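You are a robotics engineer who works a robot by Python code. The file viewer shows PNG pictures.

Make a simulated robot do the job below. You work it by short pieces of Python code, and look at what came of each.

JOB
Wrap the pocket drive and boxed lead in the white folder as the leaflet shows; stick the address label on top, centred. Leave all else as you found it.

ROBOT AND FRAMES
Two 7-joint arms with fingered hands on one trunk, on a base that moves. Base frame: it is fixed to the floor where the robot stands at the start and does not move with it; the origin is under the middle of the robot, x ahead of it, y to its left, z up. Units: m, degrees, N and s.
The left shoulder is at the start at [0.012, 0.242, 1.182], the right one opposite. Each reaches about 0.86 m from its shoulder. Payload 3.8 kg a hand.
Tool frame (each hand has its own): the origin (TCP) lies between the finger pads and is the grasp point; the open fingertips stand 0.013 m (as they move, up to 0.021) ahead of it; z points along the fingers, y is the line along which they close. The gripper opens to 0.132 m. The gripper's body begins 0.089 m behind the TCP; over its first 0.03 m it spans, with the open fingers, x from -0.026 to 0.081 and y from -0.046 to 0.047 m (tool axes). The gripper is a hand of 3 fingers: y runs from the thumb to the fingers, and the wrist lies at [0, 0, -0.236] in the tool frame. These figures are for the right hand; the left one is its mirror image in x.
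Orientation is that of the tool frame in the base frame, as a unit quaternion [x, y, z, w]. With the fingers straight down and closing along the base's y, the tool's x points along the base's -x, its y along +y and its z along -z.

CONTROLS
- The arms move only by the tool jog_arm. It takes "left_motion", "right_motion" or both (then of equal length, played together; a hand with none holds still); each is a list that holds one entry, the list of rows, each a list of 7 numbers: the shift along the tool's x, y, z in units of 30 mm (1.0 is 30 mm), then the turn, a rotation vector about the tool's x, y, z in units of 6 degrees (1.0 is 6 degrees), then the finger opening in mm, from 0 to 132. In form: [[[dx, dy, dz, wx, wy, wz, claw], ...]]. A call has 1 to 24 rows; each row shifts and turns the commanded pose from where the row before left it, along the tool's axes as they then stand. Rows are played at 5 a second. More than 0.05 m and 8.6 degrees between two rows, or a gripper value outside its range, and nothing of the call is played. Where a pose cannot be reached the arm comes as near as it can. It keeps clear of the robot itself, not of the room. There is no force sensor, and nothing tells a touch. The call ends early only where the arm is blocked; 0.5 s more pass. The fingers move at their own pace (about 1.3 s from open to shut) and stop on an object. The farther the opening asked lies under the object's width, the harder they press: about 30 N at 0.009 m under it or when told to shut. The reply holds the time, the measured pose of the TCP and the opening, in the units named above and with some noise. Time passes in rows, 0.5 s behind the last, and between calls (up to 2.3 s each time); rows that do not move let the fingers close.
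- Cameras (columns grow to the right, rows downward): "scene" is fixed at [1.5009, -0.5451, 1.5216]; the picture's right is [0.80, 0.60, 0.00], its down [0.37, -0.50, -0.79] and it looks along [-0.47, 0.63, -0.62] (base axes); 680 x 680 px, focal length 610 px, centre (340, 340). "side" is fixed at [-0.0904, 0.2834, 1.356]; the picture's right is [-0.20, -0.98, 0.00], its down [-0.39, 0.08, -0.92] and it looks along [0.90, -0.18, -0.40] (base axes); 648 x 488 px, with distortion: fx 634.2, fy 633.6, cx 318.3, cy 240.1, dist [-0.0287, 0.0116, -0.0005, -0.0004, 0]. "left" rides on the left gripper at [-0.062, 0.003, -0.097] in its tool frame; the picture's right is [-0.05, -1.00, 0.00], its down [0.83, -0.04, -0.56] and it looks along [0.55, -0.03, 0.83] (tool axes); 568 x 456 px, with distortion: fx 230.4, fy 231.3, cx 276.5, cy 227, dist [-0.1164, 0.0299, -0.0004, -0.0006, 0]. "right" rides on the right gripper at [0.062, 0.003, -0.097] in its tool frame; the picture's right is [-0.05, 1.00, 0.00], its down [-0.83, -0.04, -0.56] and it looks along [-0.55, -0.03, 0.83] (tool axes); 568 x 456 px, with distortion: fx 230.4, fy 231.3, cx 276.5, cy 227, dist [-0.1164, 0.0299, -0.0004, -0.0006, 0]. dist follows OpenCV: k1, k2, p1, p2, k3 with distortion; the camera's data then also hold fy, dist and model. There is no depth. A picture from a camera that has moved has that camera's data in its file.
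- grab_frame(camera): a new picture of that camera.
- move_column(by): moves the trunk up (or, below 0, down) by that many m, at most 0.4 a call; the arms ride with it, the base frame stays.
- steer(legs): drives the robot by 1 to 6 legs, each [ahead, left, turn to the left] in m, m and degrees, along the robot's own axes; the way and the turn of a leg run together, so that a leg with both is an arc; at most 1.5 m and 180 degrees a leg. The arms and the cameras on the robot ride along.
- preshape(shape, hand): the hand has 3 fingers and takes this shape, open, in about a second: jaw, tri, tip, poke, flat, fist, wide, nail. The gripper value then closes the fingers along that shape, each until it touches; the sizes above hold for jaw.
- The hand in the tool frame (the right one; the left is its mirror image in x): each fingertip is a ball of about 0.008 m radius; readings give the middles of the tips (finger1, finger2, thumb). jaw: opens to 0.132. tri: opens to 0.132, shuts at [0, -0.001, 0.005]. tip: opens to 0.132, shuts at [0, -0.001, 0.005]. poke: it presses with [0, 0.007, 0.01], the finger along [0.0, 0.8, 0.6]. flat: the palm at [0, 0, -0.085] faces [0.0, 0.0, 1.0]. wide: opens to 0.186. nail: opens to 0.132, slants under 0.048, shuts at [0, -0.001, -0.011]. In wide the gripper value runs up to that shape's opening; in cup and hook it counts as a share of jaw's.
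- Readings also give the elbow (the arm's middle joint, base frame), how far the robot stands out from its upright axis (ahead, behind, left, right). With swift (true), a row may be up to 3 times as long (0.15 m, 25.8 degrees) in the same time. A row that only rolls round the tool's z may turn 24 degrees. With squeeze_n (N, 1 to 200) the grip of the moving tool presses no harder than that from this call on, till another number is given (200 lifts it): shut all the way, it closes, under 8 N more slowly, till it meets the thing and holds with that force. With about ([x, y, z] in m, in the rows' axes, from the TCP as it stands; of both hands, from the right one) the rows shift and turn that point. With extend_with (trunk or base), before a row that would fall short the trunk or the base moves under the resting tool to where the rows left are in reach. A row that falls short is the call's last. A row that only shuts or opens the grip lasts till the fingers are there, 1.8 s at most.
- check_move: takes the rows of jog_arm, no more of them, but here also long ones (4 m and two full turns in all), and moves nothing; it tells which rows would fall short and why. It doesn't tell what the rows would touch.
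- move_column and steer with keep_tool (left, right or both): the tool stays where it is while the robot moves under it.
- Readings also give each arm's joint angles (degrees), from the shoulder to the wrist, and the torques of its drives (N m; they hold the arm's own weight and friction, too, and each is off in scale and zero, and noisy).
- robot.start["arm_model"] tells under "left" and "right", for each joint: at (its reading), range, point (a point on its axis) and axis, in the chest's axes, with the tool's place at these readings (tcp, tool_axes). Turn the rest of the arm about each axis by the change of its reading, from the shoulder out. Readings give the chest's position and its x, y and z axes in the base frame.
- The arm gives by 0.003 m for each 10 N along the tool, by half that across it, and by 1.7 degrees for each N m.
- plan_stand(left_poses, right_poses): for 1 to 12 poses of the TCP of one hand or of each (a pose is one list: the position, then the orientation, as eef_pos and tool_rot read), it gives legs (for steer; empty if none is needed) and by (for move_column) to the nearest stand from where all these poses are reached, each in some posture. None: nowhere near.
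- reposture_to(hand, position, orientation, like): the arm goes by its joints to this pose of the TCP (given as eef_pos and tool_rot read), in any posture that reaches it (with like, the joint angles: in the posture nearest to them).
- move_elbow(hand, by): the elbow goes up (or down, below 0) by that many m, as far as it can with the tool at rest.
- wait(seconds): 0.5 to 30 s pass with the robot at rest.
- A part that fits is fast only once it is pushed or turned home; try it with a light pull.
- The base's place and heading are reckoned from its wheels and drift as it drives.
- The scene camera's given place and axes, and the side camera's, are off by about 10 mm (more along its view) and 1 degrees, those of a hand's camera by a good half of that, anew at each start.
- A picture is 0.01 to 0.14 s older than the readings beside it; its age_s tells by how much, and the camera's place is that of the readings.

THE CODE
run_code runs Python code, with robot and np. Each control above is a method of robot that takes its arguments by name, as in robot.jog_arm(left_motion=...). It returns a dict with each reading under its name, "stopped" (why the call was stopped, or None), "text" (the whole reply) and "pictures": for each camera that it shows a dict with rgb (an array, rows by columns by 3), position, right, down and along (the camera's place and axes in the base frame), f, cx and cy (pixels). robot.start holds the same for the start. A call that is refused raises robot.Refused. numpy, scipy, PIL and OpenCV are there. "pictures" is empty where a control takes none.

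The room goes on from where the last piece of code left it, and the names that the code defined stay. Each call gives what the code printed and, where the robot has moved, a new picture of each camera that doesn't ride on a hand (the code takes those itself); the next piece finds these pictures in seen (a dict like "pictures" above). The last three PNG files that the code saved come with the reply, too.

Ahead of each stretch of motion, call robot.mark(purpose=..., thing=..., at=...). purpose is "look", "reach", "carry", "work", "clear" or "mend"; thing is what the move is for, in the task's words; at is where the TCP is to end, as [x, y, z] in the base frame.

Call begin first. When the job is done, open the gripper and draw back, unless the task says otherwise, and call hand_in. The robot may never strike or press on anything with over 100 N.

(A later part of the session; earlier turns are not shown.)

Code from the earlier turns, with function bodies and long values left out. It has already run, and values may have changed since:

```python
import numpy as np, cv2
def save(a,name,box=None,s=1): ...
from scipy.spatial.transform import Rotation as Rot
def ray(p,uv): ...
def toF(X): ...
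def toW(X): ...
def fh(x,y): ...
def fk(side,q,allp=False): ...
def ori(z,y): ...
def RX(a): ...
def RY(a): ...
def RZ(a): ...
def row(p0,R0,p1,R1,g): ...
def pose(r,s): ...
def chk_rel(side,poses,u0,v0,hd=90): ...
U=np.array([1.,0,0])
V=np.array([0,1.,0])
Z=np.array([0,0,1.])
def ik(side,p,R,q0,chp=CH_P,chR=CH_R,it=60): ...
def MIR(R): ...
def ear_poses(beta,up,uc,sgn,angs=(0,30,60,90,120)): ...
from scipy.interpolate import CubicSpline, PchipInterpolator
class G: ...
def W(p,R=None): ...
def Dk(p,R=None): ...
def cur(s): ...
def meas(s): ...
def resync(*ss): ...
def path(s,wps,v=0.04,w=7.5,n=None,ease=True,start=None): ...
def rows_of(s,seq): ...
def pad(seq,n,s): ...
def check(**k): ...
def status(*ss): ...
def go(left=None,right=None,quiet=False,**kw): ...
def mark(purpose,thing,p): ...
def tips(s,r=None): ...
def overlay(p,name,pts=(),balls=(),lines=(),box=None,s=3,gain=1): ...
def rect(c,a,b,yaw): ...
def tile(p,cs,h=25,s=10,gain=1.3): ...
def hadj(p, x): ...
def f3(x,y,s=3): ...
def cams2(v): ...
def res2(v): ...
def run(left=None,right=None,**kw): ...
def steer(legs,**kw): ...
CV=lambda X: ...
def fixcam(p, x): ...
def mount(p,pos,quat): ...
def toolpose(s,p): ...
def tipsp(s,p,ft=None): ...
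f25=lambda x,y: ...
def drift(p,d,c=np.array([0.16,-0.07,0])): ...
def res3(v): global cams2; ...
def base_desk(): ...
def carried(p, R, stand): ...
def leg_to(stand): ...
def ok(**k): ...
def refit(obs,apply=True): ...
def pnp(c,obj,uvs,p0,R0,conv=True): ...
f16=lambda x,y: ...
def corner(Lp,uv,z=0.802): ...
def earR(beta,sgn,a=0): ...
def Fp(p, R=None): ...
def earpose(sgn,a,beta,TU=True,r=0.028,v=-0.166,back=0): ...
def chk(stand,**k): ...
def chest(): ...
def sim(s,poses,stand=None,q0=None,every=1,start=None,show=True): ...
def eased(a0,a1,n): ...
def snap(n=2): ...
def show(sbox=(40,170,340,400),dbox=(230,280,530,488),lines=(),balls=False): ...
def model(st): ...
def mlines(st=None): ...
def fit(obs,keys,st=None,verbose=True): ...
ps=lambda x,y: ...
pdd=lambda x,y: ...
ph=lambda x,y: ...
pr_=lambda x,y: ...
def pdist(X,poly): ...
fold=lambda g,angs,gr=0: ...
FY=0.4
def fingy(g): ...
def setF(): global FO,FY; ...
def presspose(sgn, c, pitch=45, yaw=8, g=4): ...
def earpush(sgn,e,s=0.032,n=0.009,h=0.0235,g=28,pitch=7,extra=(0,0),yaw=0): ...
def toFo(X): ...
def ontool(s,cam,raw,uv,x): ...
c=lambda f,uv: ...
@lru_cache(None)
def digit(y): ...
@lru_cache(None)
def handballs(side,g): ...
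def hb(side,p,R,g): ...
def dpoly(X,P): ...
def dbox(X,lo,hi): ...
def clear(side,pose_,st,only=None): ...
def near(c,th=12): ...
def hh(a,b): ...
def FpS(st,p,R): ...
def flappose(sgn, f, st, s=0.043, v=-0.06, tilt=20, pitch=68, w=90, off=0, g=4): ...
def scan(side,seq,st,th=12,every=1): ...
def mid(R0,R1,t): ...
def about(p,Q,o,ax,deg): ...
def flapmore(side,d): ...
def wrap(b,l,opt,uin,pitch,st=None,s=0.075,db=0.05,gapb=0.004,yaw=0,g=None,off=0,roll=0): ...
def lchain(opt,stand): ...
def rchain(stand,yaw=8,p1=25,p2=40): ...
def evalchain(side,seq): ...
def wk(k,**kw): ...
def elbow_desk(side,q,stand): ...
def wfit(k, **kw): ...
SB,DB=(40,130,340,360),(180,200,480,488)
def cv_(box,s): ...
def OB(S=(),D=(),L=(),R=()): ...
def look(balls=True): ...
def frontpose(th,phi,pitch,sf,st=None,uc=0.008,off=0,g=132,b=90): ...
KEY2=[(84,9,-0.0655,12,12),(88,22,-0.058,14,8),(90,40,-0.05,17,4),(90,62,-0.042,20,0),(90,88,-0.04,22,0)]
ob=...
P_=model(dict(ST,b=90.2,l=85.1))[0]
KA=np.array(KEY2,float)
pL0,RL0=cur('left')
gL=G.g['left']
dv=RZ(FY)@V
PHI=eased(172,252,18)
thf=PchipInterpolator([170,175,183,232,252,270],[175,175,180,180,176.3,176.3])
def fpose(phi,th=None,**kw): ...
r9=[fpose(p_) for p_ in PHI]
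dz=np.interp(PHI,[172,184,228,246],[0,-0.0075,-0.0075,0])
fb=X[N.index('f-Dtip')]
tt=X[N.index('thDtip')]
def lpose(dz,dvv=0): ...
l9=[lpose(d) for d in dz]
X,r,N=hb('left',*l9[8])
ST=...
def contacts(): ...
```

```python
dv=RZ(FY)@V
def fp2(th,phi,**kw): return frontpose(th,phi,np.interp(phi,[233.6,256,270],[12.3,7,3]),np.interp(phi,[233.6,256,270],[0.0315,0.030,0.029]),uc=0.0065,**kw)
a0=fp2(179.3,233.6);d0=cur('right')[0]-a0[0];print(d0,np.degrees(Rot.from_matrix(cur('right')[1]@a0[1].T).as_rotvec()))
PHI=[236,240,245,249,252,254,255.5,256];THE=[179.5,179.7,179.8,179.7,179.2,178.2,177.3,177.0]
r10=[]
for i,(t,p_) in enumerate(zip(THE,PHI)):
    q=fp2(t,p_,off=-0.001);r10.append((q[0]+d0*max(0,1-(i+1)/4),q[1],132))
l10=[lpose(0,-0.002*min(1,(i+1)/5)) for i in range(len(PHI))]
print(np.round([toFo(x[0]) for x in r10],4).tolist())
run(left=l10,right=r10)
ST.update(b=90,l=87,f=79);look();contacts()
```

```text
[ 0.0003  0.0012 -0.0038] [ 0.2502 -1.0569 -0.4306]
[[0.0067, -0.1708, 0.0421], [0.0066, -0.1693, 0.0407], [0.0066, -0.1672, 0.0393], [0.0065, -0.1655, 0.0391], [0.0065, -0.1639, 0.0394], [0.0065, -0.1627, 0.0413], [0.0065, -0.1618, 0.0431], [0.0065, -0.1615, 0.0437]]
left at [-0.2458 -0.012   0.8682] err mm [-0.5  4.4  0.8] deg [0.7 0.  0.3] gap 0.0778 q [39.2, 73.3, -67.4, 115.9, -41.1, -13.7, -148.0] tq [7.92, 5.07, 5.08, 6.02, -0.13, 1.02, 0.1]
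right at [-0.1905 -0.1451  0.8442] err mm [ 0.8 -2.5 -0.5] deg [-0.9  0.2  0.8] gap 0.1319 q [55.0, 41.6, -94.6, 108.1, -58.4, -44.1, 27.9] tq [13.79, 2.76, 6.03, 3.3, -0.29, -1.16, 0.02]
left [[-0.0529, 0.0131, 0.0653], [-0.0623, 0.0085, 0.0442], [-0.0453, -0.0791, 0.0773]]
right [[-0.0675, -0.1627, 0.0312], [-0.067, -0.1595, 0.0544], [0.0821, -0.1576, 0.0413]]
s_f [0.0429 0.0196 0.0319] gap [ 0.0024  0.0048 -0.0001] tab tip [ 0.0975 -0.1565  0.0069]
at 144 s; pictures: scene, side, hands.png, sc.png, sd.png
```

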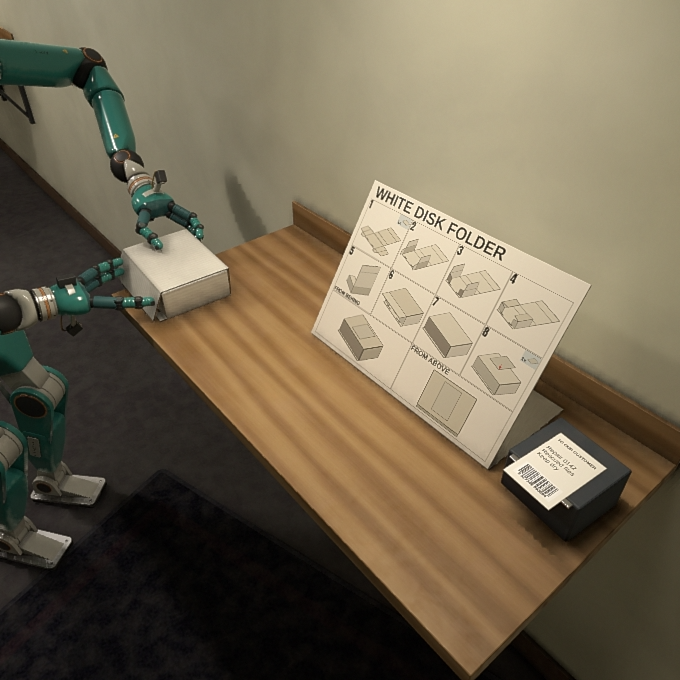

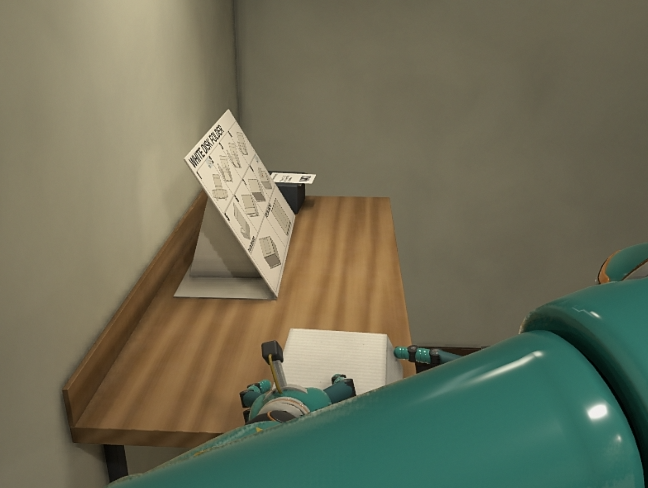

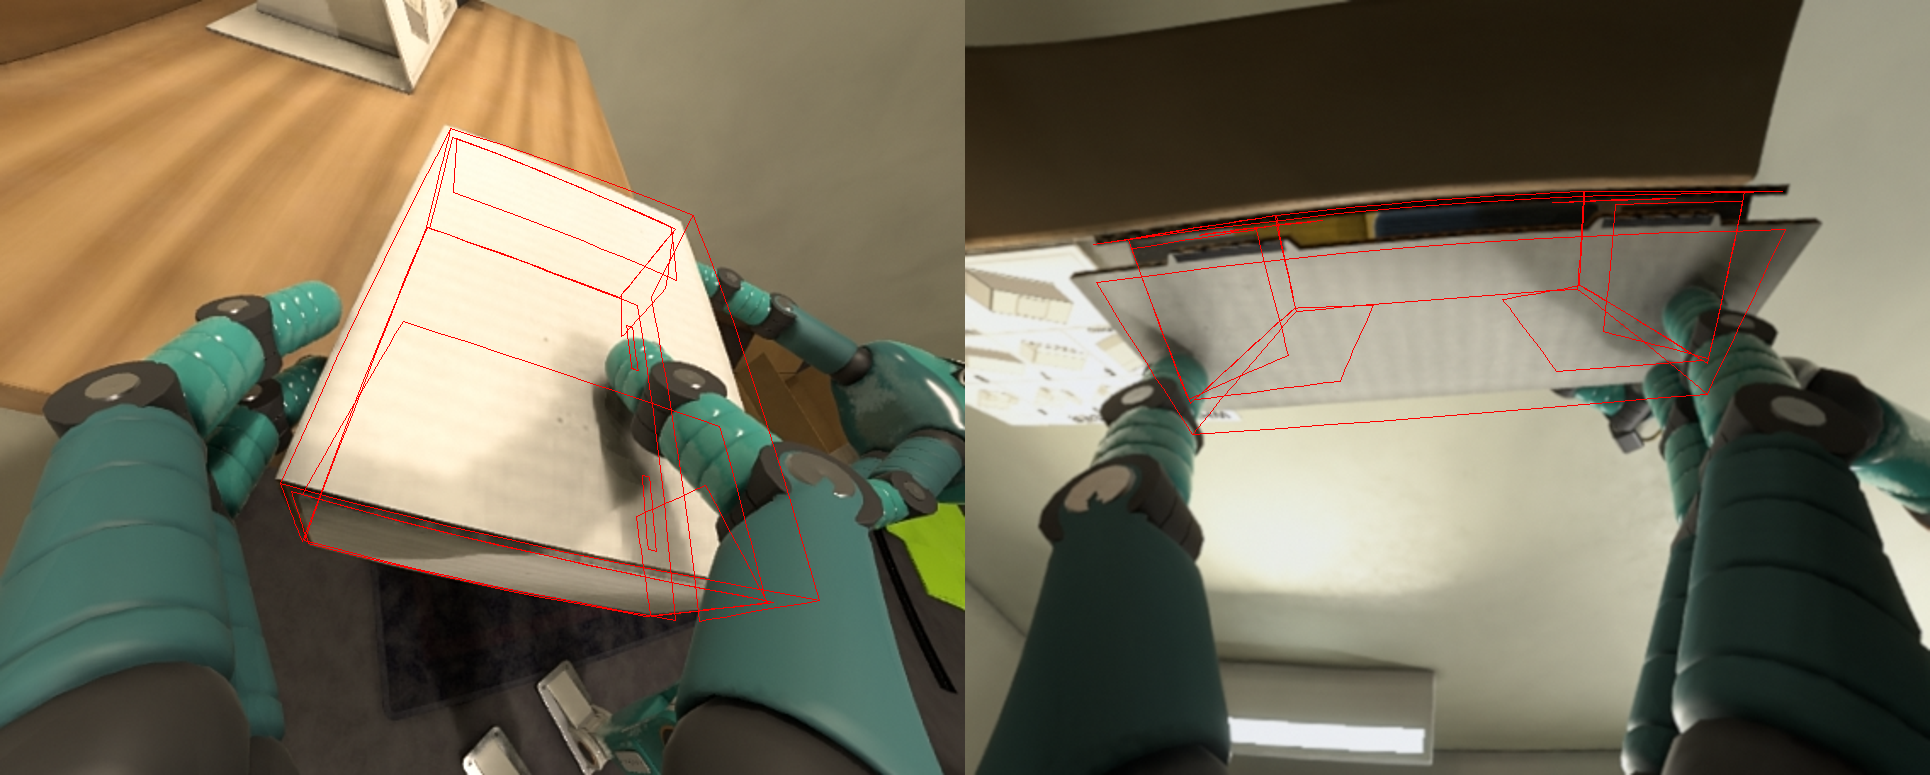

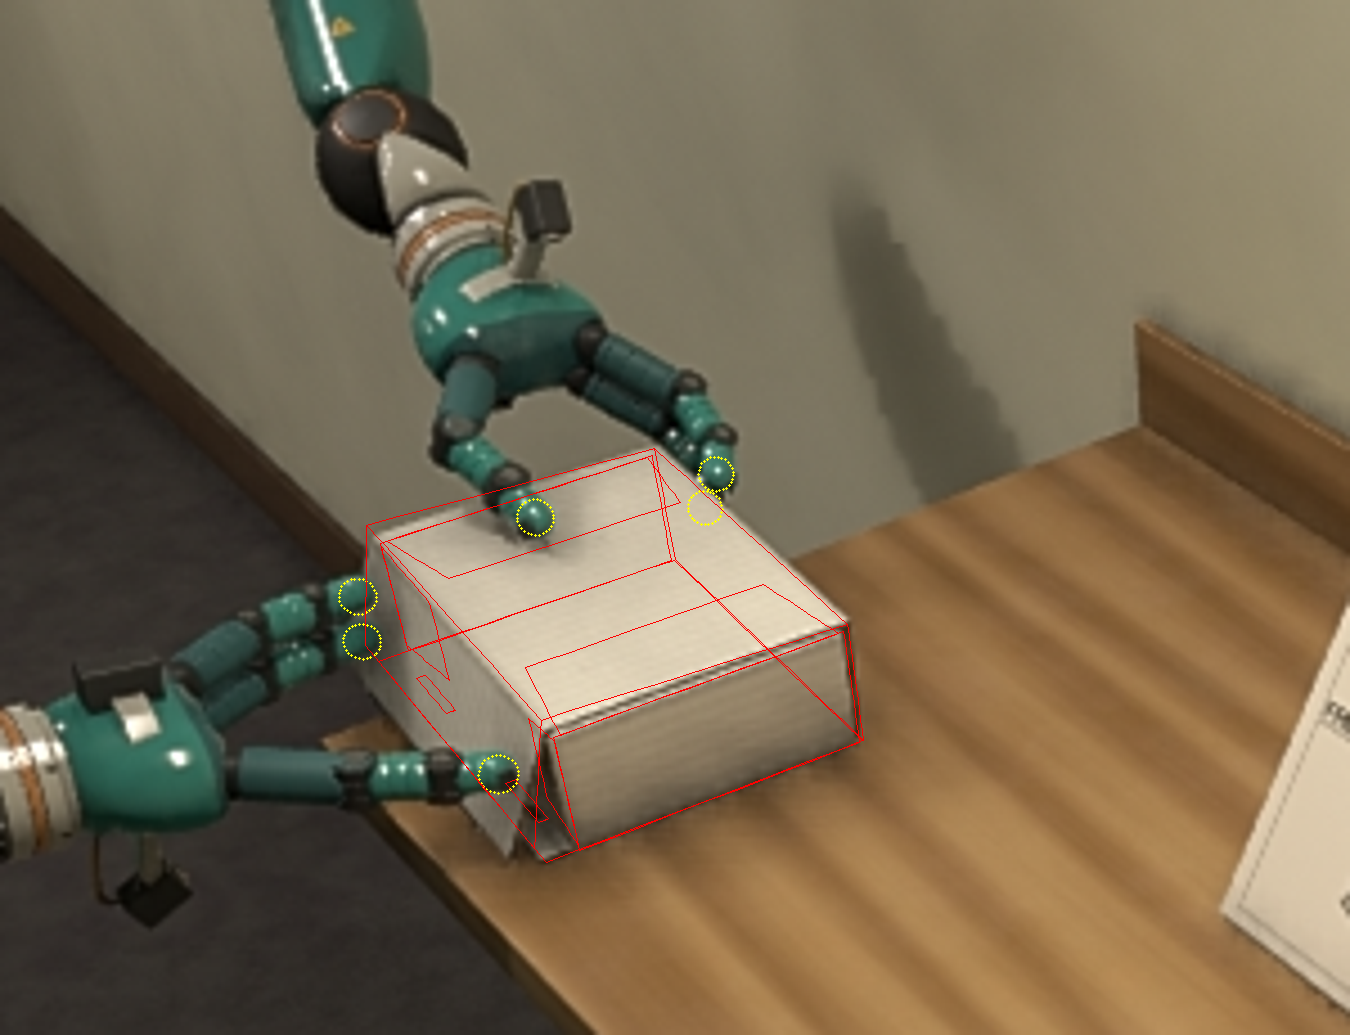

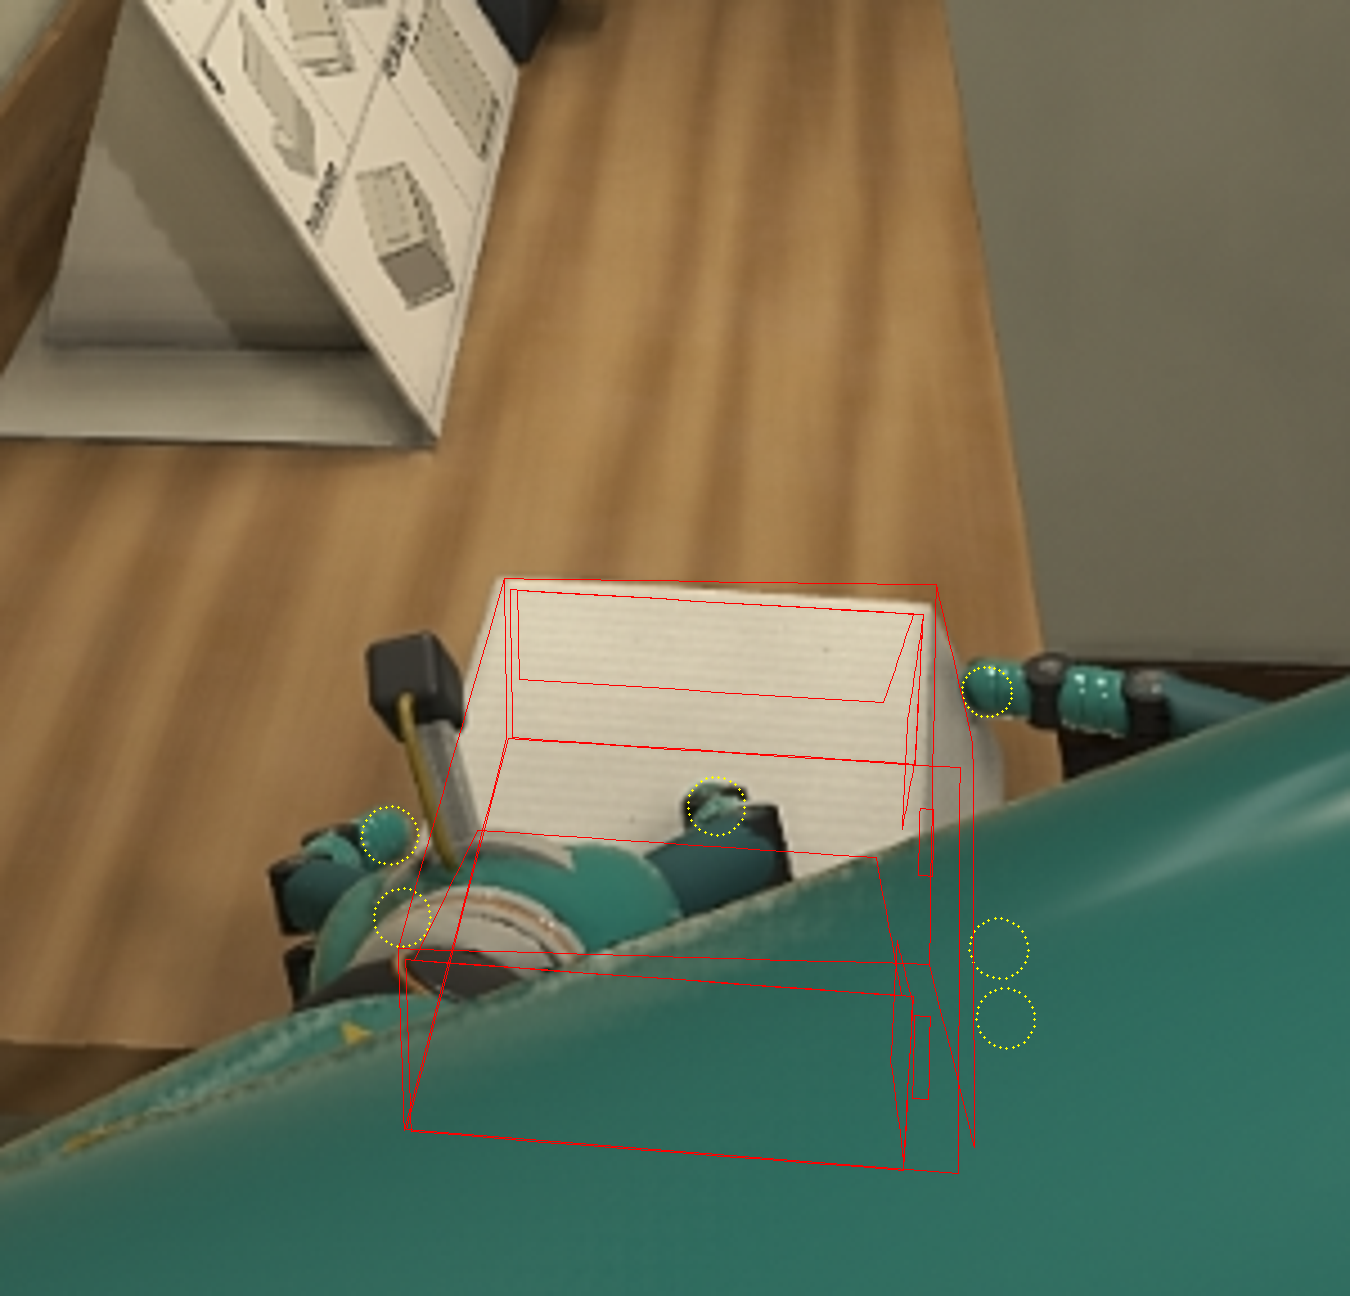

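```python
ST=fit(OB(S=[('f1R',(509,859)),('l1R',(544,738)),('b1R',(849,623)),('bRf',(542,862)),('b0R',(858,739)),('b1L',(653,448))],D=[('b1R',(499,578)),('l1R',(932,604))],L=[('b1R',(444,127)),('b1L',(277,480)),('l1R',(680,222))],R=[('f1R',(1073,274)),('f1L',(1819,222)),('bLf',(1788,189))]),['u','v','yaw','b','l','f'])
setF();contacts();print(G.last['left_fingertips'],G.last['right_fingertips'])
save(np.vstack([overlay(G.Rc,None,box=(40,90,300,190),s=6,gain=1.6),overlay(G.Rc,None,box=(280,80,540,180),s=6,gain=1.6)]),'sc.png')
```

```text
{'u': -0.1894, 'v': 0.0175, 'yaw': -3.0, 'b': 87.4, 'l': 92.1, 'f': 67.0} rms 1.26 [ 1.8  0.3  0.6 -1.6  0.2 -0.2  0.3  0.2  0.5  0.3  0.5 -0.2 -0.   0.3 -0.3 -0.7  1.8  0.4 -1.3  3.3  1.9  0.5 -2.9  1.7 -0.8 -1.8  0.1  1. ]
left [[-0.0522, 0.0149, 0.0653], [-0.0615, 0.0103, 0.0442], [-0.0449, -0.0774, 0.0773]]
right [[-0.0674, -0.1608, 0.0312], [-0.0669, -0.1576, 0.0544], [0.0822, -0.1564, 0.0413]]
s_f [0.0388 0.0162 0.0277] gap [-0.0016  0.0046 -0.0017] tab tip [ 0.0975 -0.164   0.004 ]
[[-0.0115, 0.0458, 0.0046], [0.012, 0.0474, 0.0037], [-0.0009, -0.0469, 0.0039]] [[0.0119, 0.0748, 0.0052], [-0.0115, 0.0744, 0.0052], [0.0008, -0.0748, 0.0043]]
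at 144 s; pictures: sc.png
```

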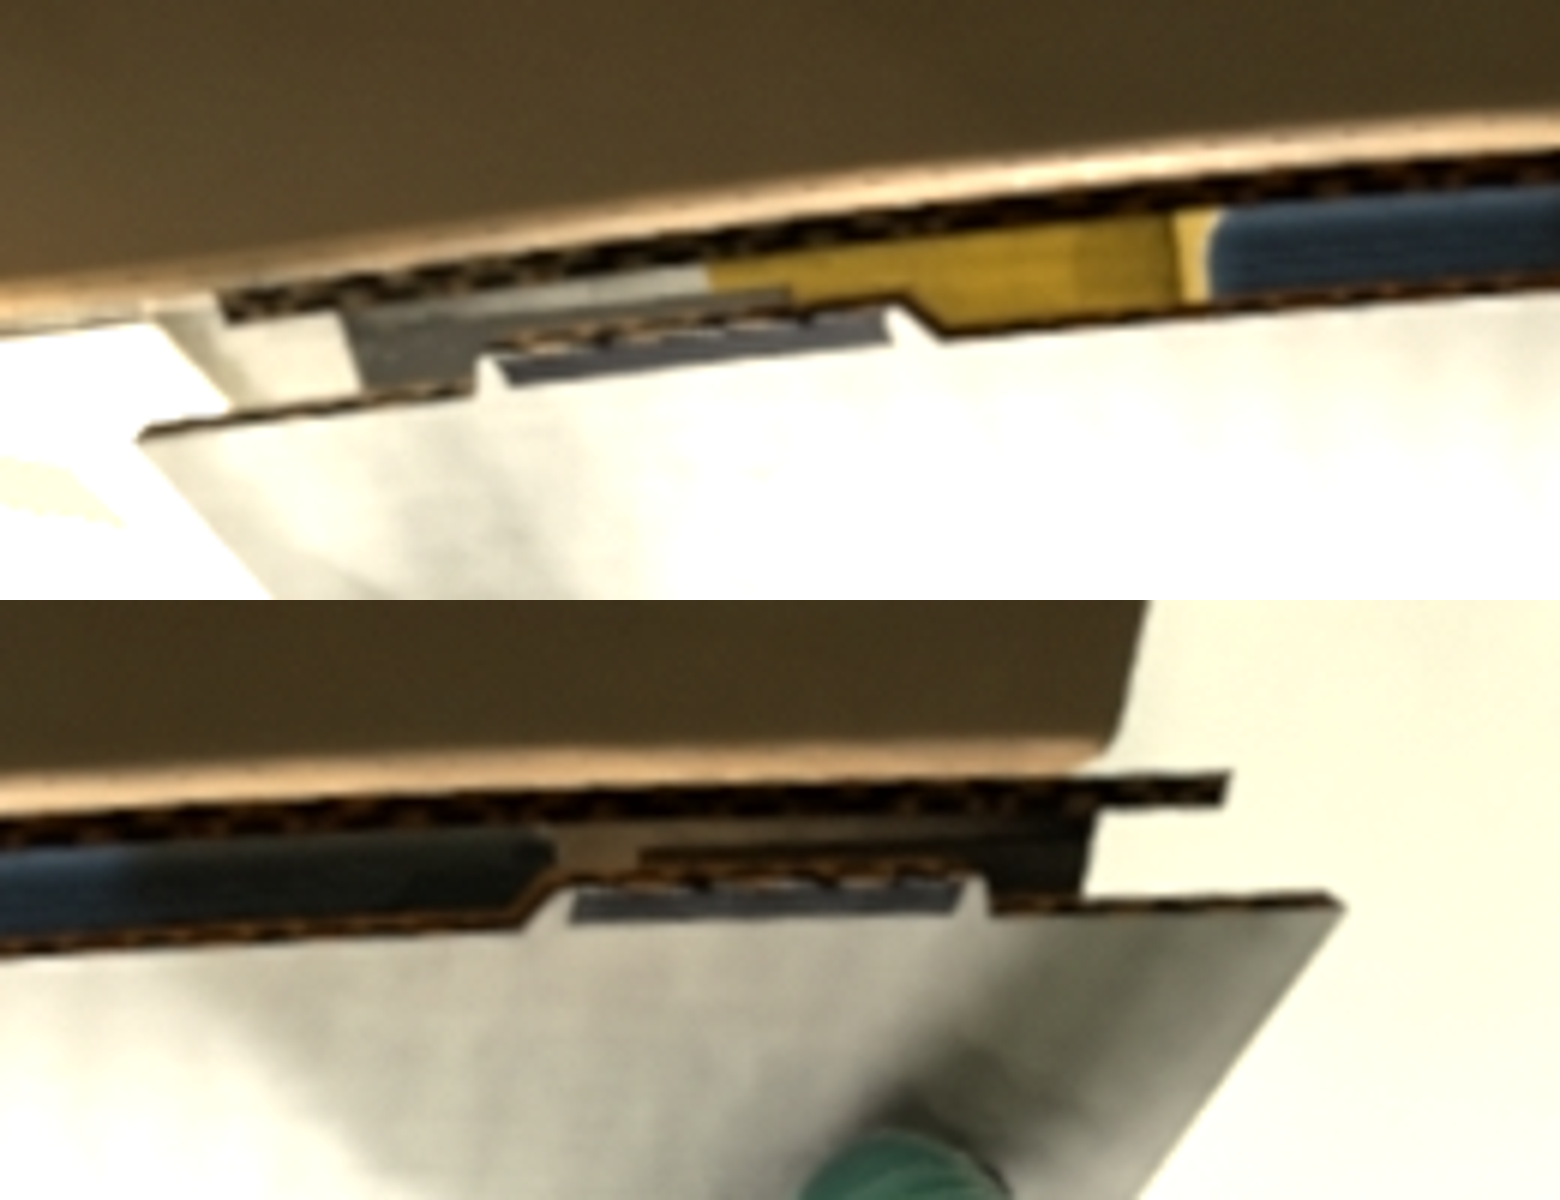

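```python
dv=RZ(FY)@V;pr,Rr=cur('right')
r11=[(pr+dv*a+Z*z_,Rr,132) for a,z_ in[(0.0015,-0.0005),(0.004,-0.001),(0.006,0.0),(0.007,0.002),(0.0075,0.004)]]
run(right=r11);status('left')
ST.update(b=88,l=90,f=78);look()
save(np.vstack([overlay(G.Rc,None,box=(30,90,290,190),s=6,gain=1.3),overlay(G.Rc,None,box=(280,80,540,180),s=6,gain=1.3)]),'sd.png')
```

```text
right at [-0.1904 -0.1381  0.8483] err mm [ 0.5 -3.1 -0.4] deg [-0.5  0.1  0.8] gap 0.1312 q [55.4, 41.0, -94.1, 107.4, -58.0, -43.7, 27.8] tq [15.24, 2.37, 6.52, 3.89, -0.59, -1.12, 0.17]
left at [-0.2456 -0.0118  0.8683] err mm [-0.3  4.6  0.9] deg [ 0.5 -0.  -0. ] gap 0.077 q [38.9, 73.2, -66.8, 115.7, -41.4, -13.2, -147.8] tq [8.17, 4.39, 5.24, 6.37, -0.09, 1.08, 0.06]
at 146 s; pictures: scene, side, hands.png, sc.png, sd.png
```

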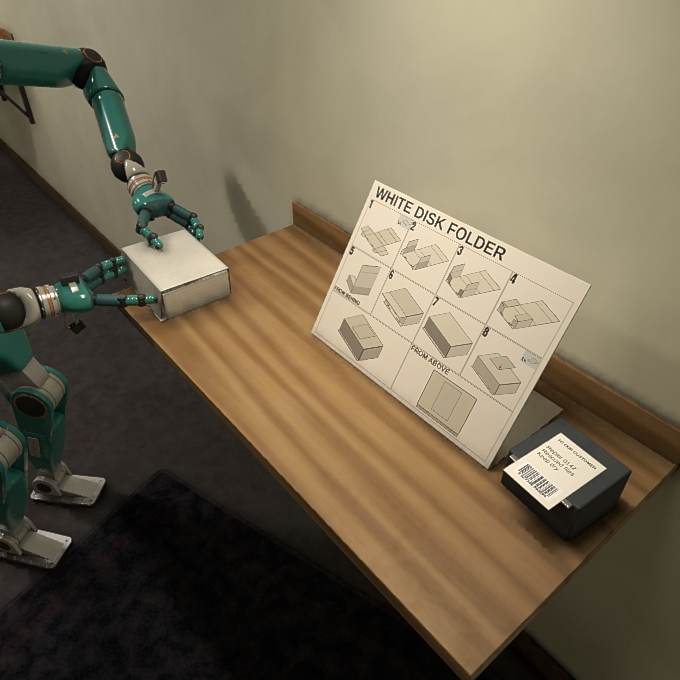

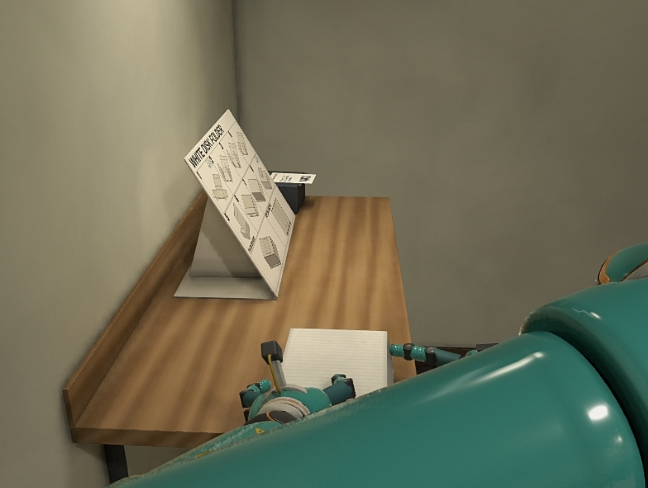

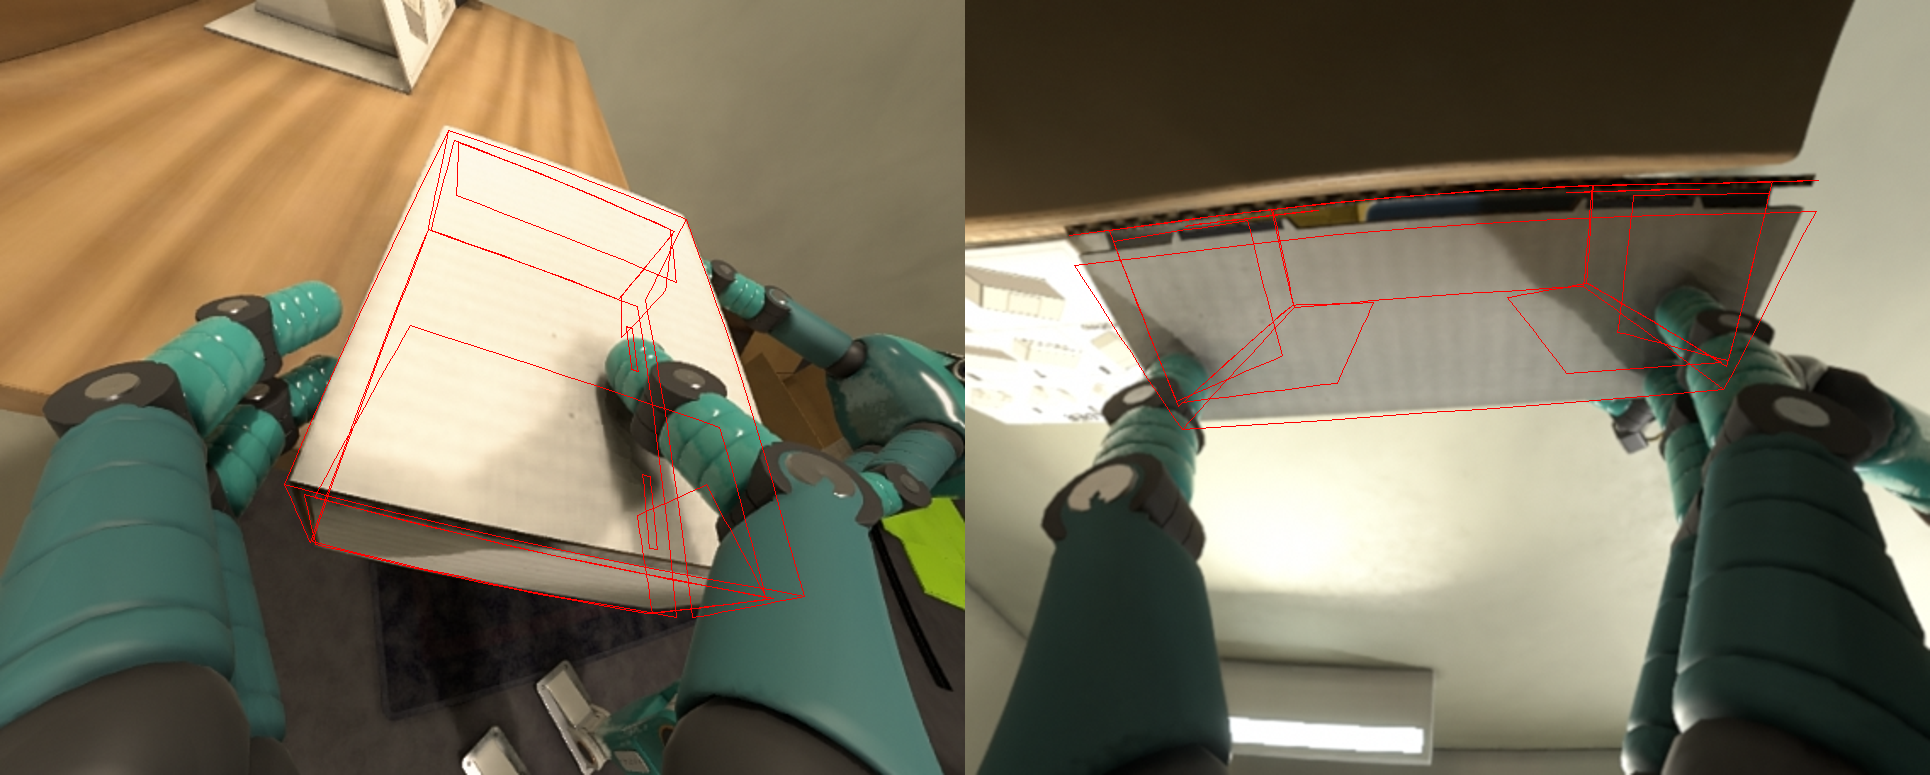

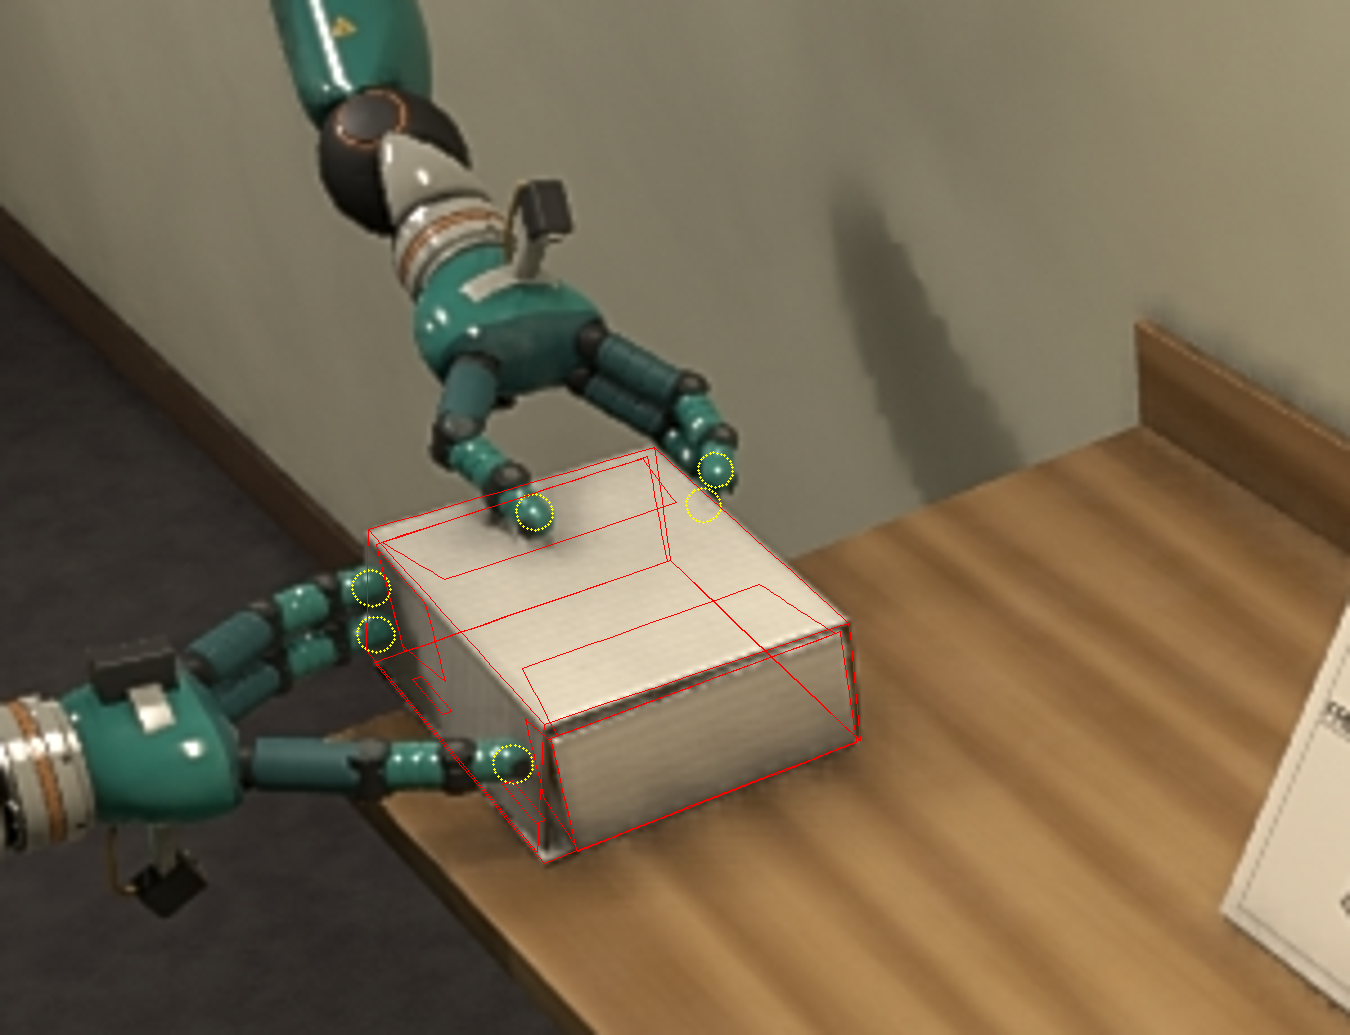

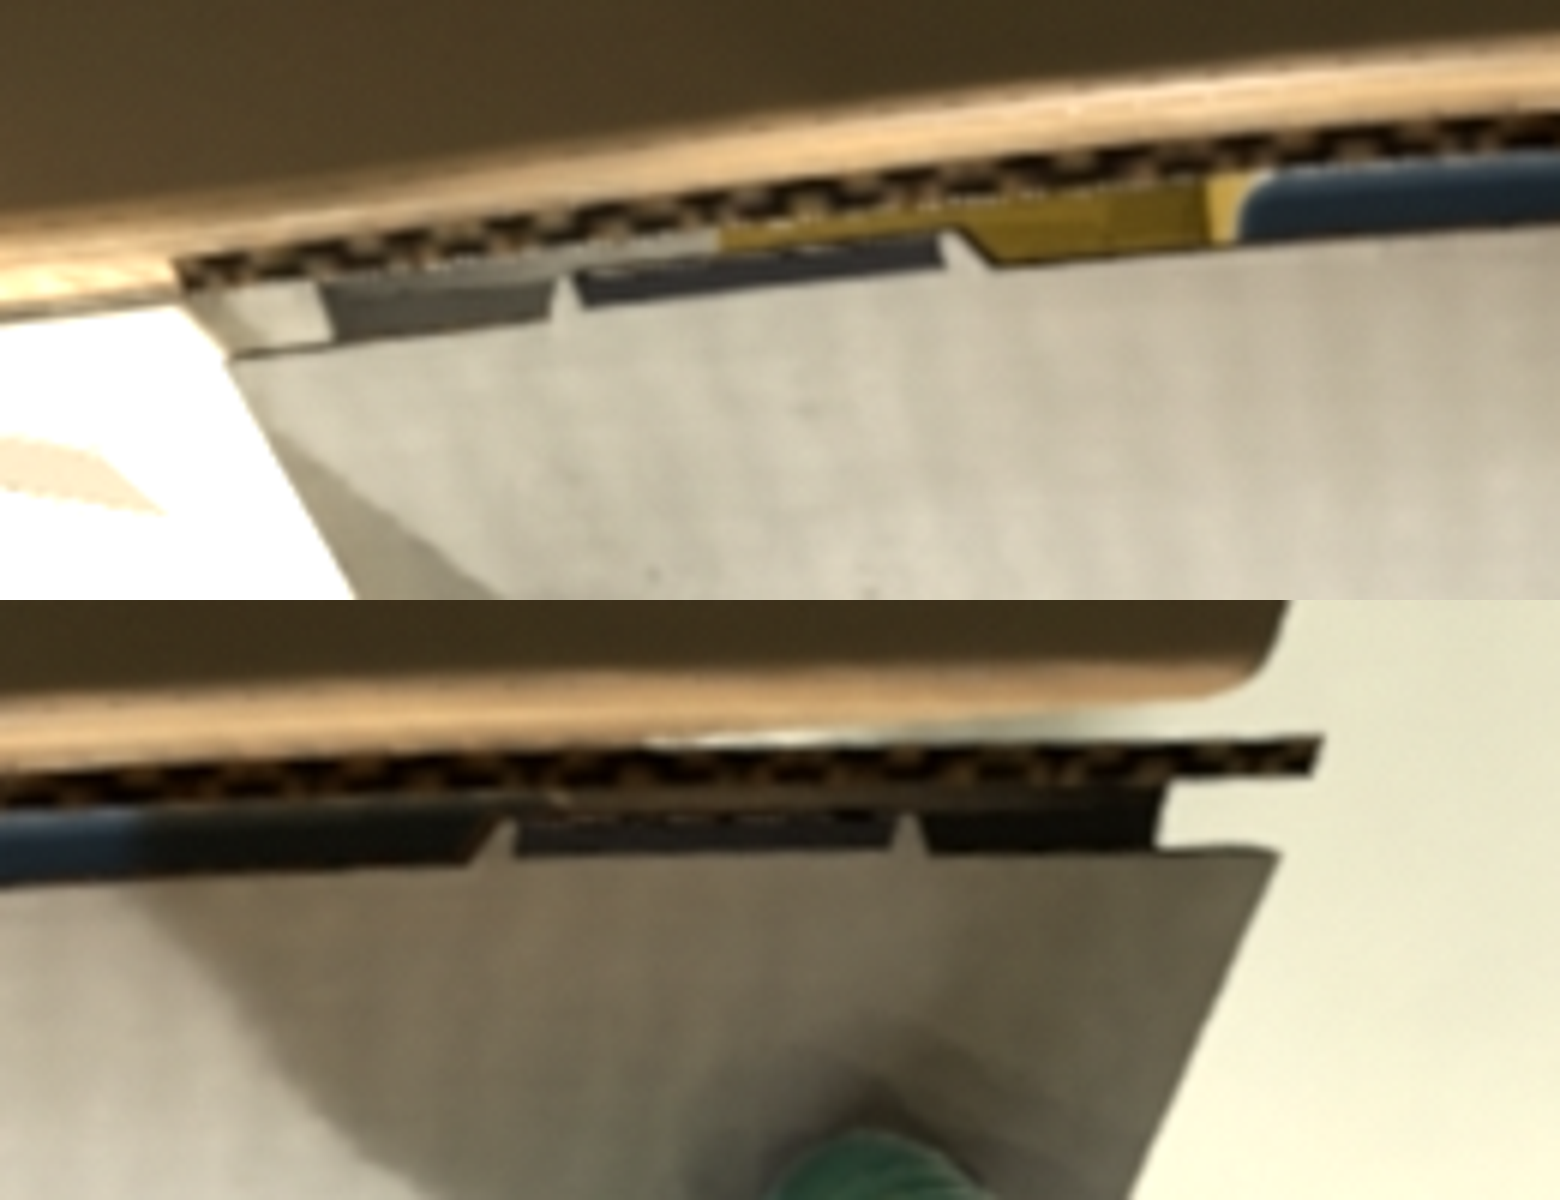

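```python
zA=cv_((30,90),6);zB=lambda uv:cv_((280,80),6)((uv[0],uv[1]-600))
def lipfit(lipR,lipL,panR,panL):
    # distance along v and height of the panel's outer bottom corners relative to the lip's top front corners (both pairs 0.195 apart)
    out=[]
    for a,b in((lipR,lipL),(panR,panL)):
        o,d1=ray(G.Rc,a);_,d2=ray(G.Rc,b);o=toFo(Dk(o));d1=RZ(-FY)@G.R.T@d1;d2=RZ(-FY)@G.R.T@d2
        t=np.linalg.solve(np.array([[d1[0],-d2[0]],[d1[1],-d2[1]]]),[0.195,0]);out.append((o+t[0]*d1,o+t[1]*d2))
    print(np.round(out,4).tolist())
lipfit(zA((187,293)),zB((1312,775)),zA((228,360)),zB((1280,854)))
ST=fit(OB(S=[('f1R',(547,850)),('l1R',(543,727)),('b1R',(847,622)),('bRf',(543,862)),('b0R',(858,739)),('b1L',(653,448))],L=[('b1R',(445,127)),('b1L',(289,483)),('l1R',(685,217))],R=[('f1R',(1081,256)),('f1L',(1803,208)),('bLf',(1814,180)),('bRf',(1068,231))]),['u','v','yaw','b','l','f'])
setF();contacts()
```

```text
[[[0.098, -0.151, 0.0], [-0.097, -0.151, 0.0012]], [[0.0978, -0.1501, 0.005], [-0.0972, -0.1501, 0.0066]]]
{'u': -0.1891, 'v': 0.0178, 'yaw': -2.7, 'b': 88.5, 'l': 89.6, 'f': 81.5} rms 0.91 [ 0.2  0.3  0.6 -0.5  0.6  0.1  0.9  0.4  1.   0.2 -0.1 -0.   1.6  1.6 -0.4  0.5 -0.2  0.7 -0.   2.1 -0.2 -0.8  0.   0.  -0.1  2.7]
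left [[-0.0519, 0.0151, 0.0652], [-0.0604, 0.0096, 0.0441], [-0.0457, -0.0772, 0.0776]]
right [[-0.0672, -0.1543, 0.0357], [-0.0685, -0.1506, 0.0584], [0.0806, -0.1503, 0.0455]]
s_f [0.0338 0.0108 0.0234] gap [-0.0005  0.     -0.0026] tab tip [ 0.0975 -0.151   0.0034]
at 146 s; pictures: none, as the robot has not moved
```

```python
dv=RZ(FY)@V;du=RZ(FY)@U;pr,Rr=cur('right');c0=pr+Rr@[0.012,0.074,0.005]
print(np.degrees(np.arcsin(-Rr[2,2])))
r12=[]
for t in eased(0,1,5):
    M=Rot.from_rotvec(du*np.radians(9*t)).as_matrix();r12.append((c0+dv*0.0065*t+M@(pr-c0),M@Rr,132))
print(near(clear('right',r12[-1],dict(ST,b=90,l=88,f=92)),25))
run(right=r12);status('left')
ST.update(b=89.5,l=88.5,f=91);look()
save(np.vstack([overlay(G.Rc,None,box=(30,100,290,200),s=6,gain=1.3),overlay(G.Rc,None,box=(280,90,540,190),s=6,gain=1.3)]),'sd.png')
```

```text
6.998037947731684
{'base': (24.8, 'f+D'), 'wL': (19.9, 'f+Dtip'), 'fL': (4.9, 'f-Dtip'), 'eL': (-0.1, 'f+Dtip'), 'wR': (8.9, 'thDtip'), 'fR': (7.2, 'thDtip'), 'eR': (-2.3, 'thDtip'), 'l': (-0.9, 'f-Dtip'), 'f': (-7.7, 'thDtip'), 'desk': (23.6, 'f+P'), 'drive': (20.5, 'f+Dtip')}
right at [-0.1886 -0.1327  0.8474] err mm [ 2.1 -2.2 -0.7] deg [-0.6 -0.2  0.5] gap 0.1305 q [50.9, 37.6, -92.6, 99.7, -75.8, -46.6, 39.7] tq [13.81, 0.29, 5.56, 4.73, -0.58, -1.16, 0.06]
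left at [-0.2455 -0.0116  0.8677] err mm [-0.3  4.8  0.3] deg [ 0.6 -0.   0. ] gap 0.0765 q [38.9, 73.3, -66.9, 115.6, -41.4, -13.2, -147.8] tq [8.43, 4.22, 5.46, 6.74, -0.18, 1.25, 0.07]
at 147 s; pictures: scene, side, hands.png, sc.png, sd.png
```

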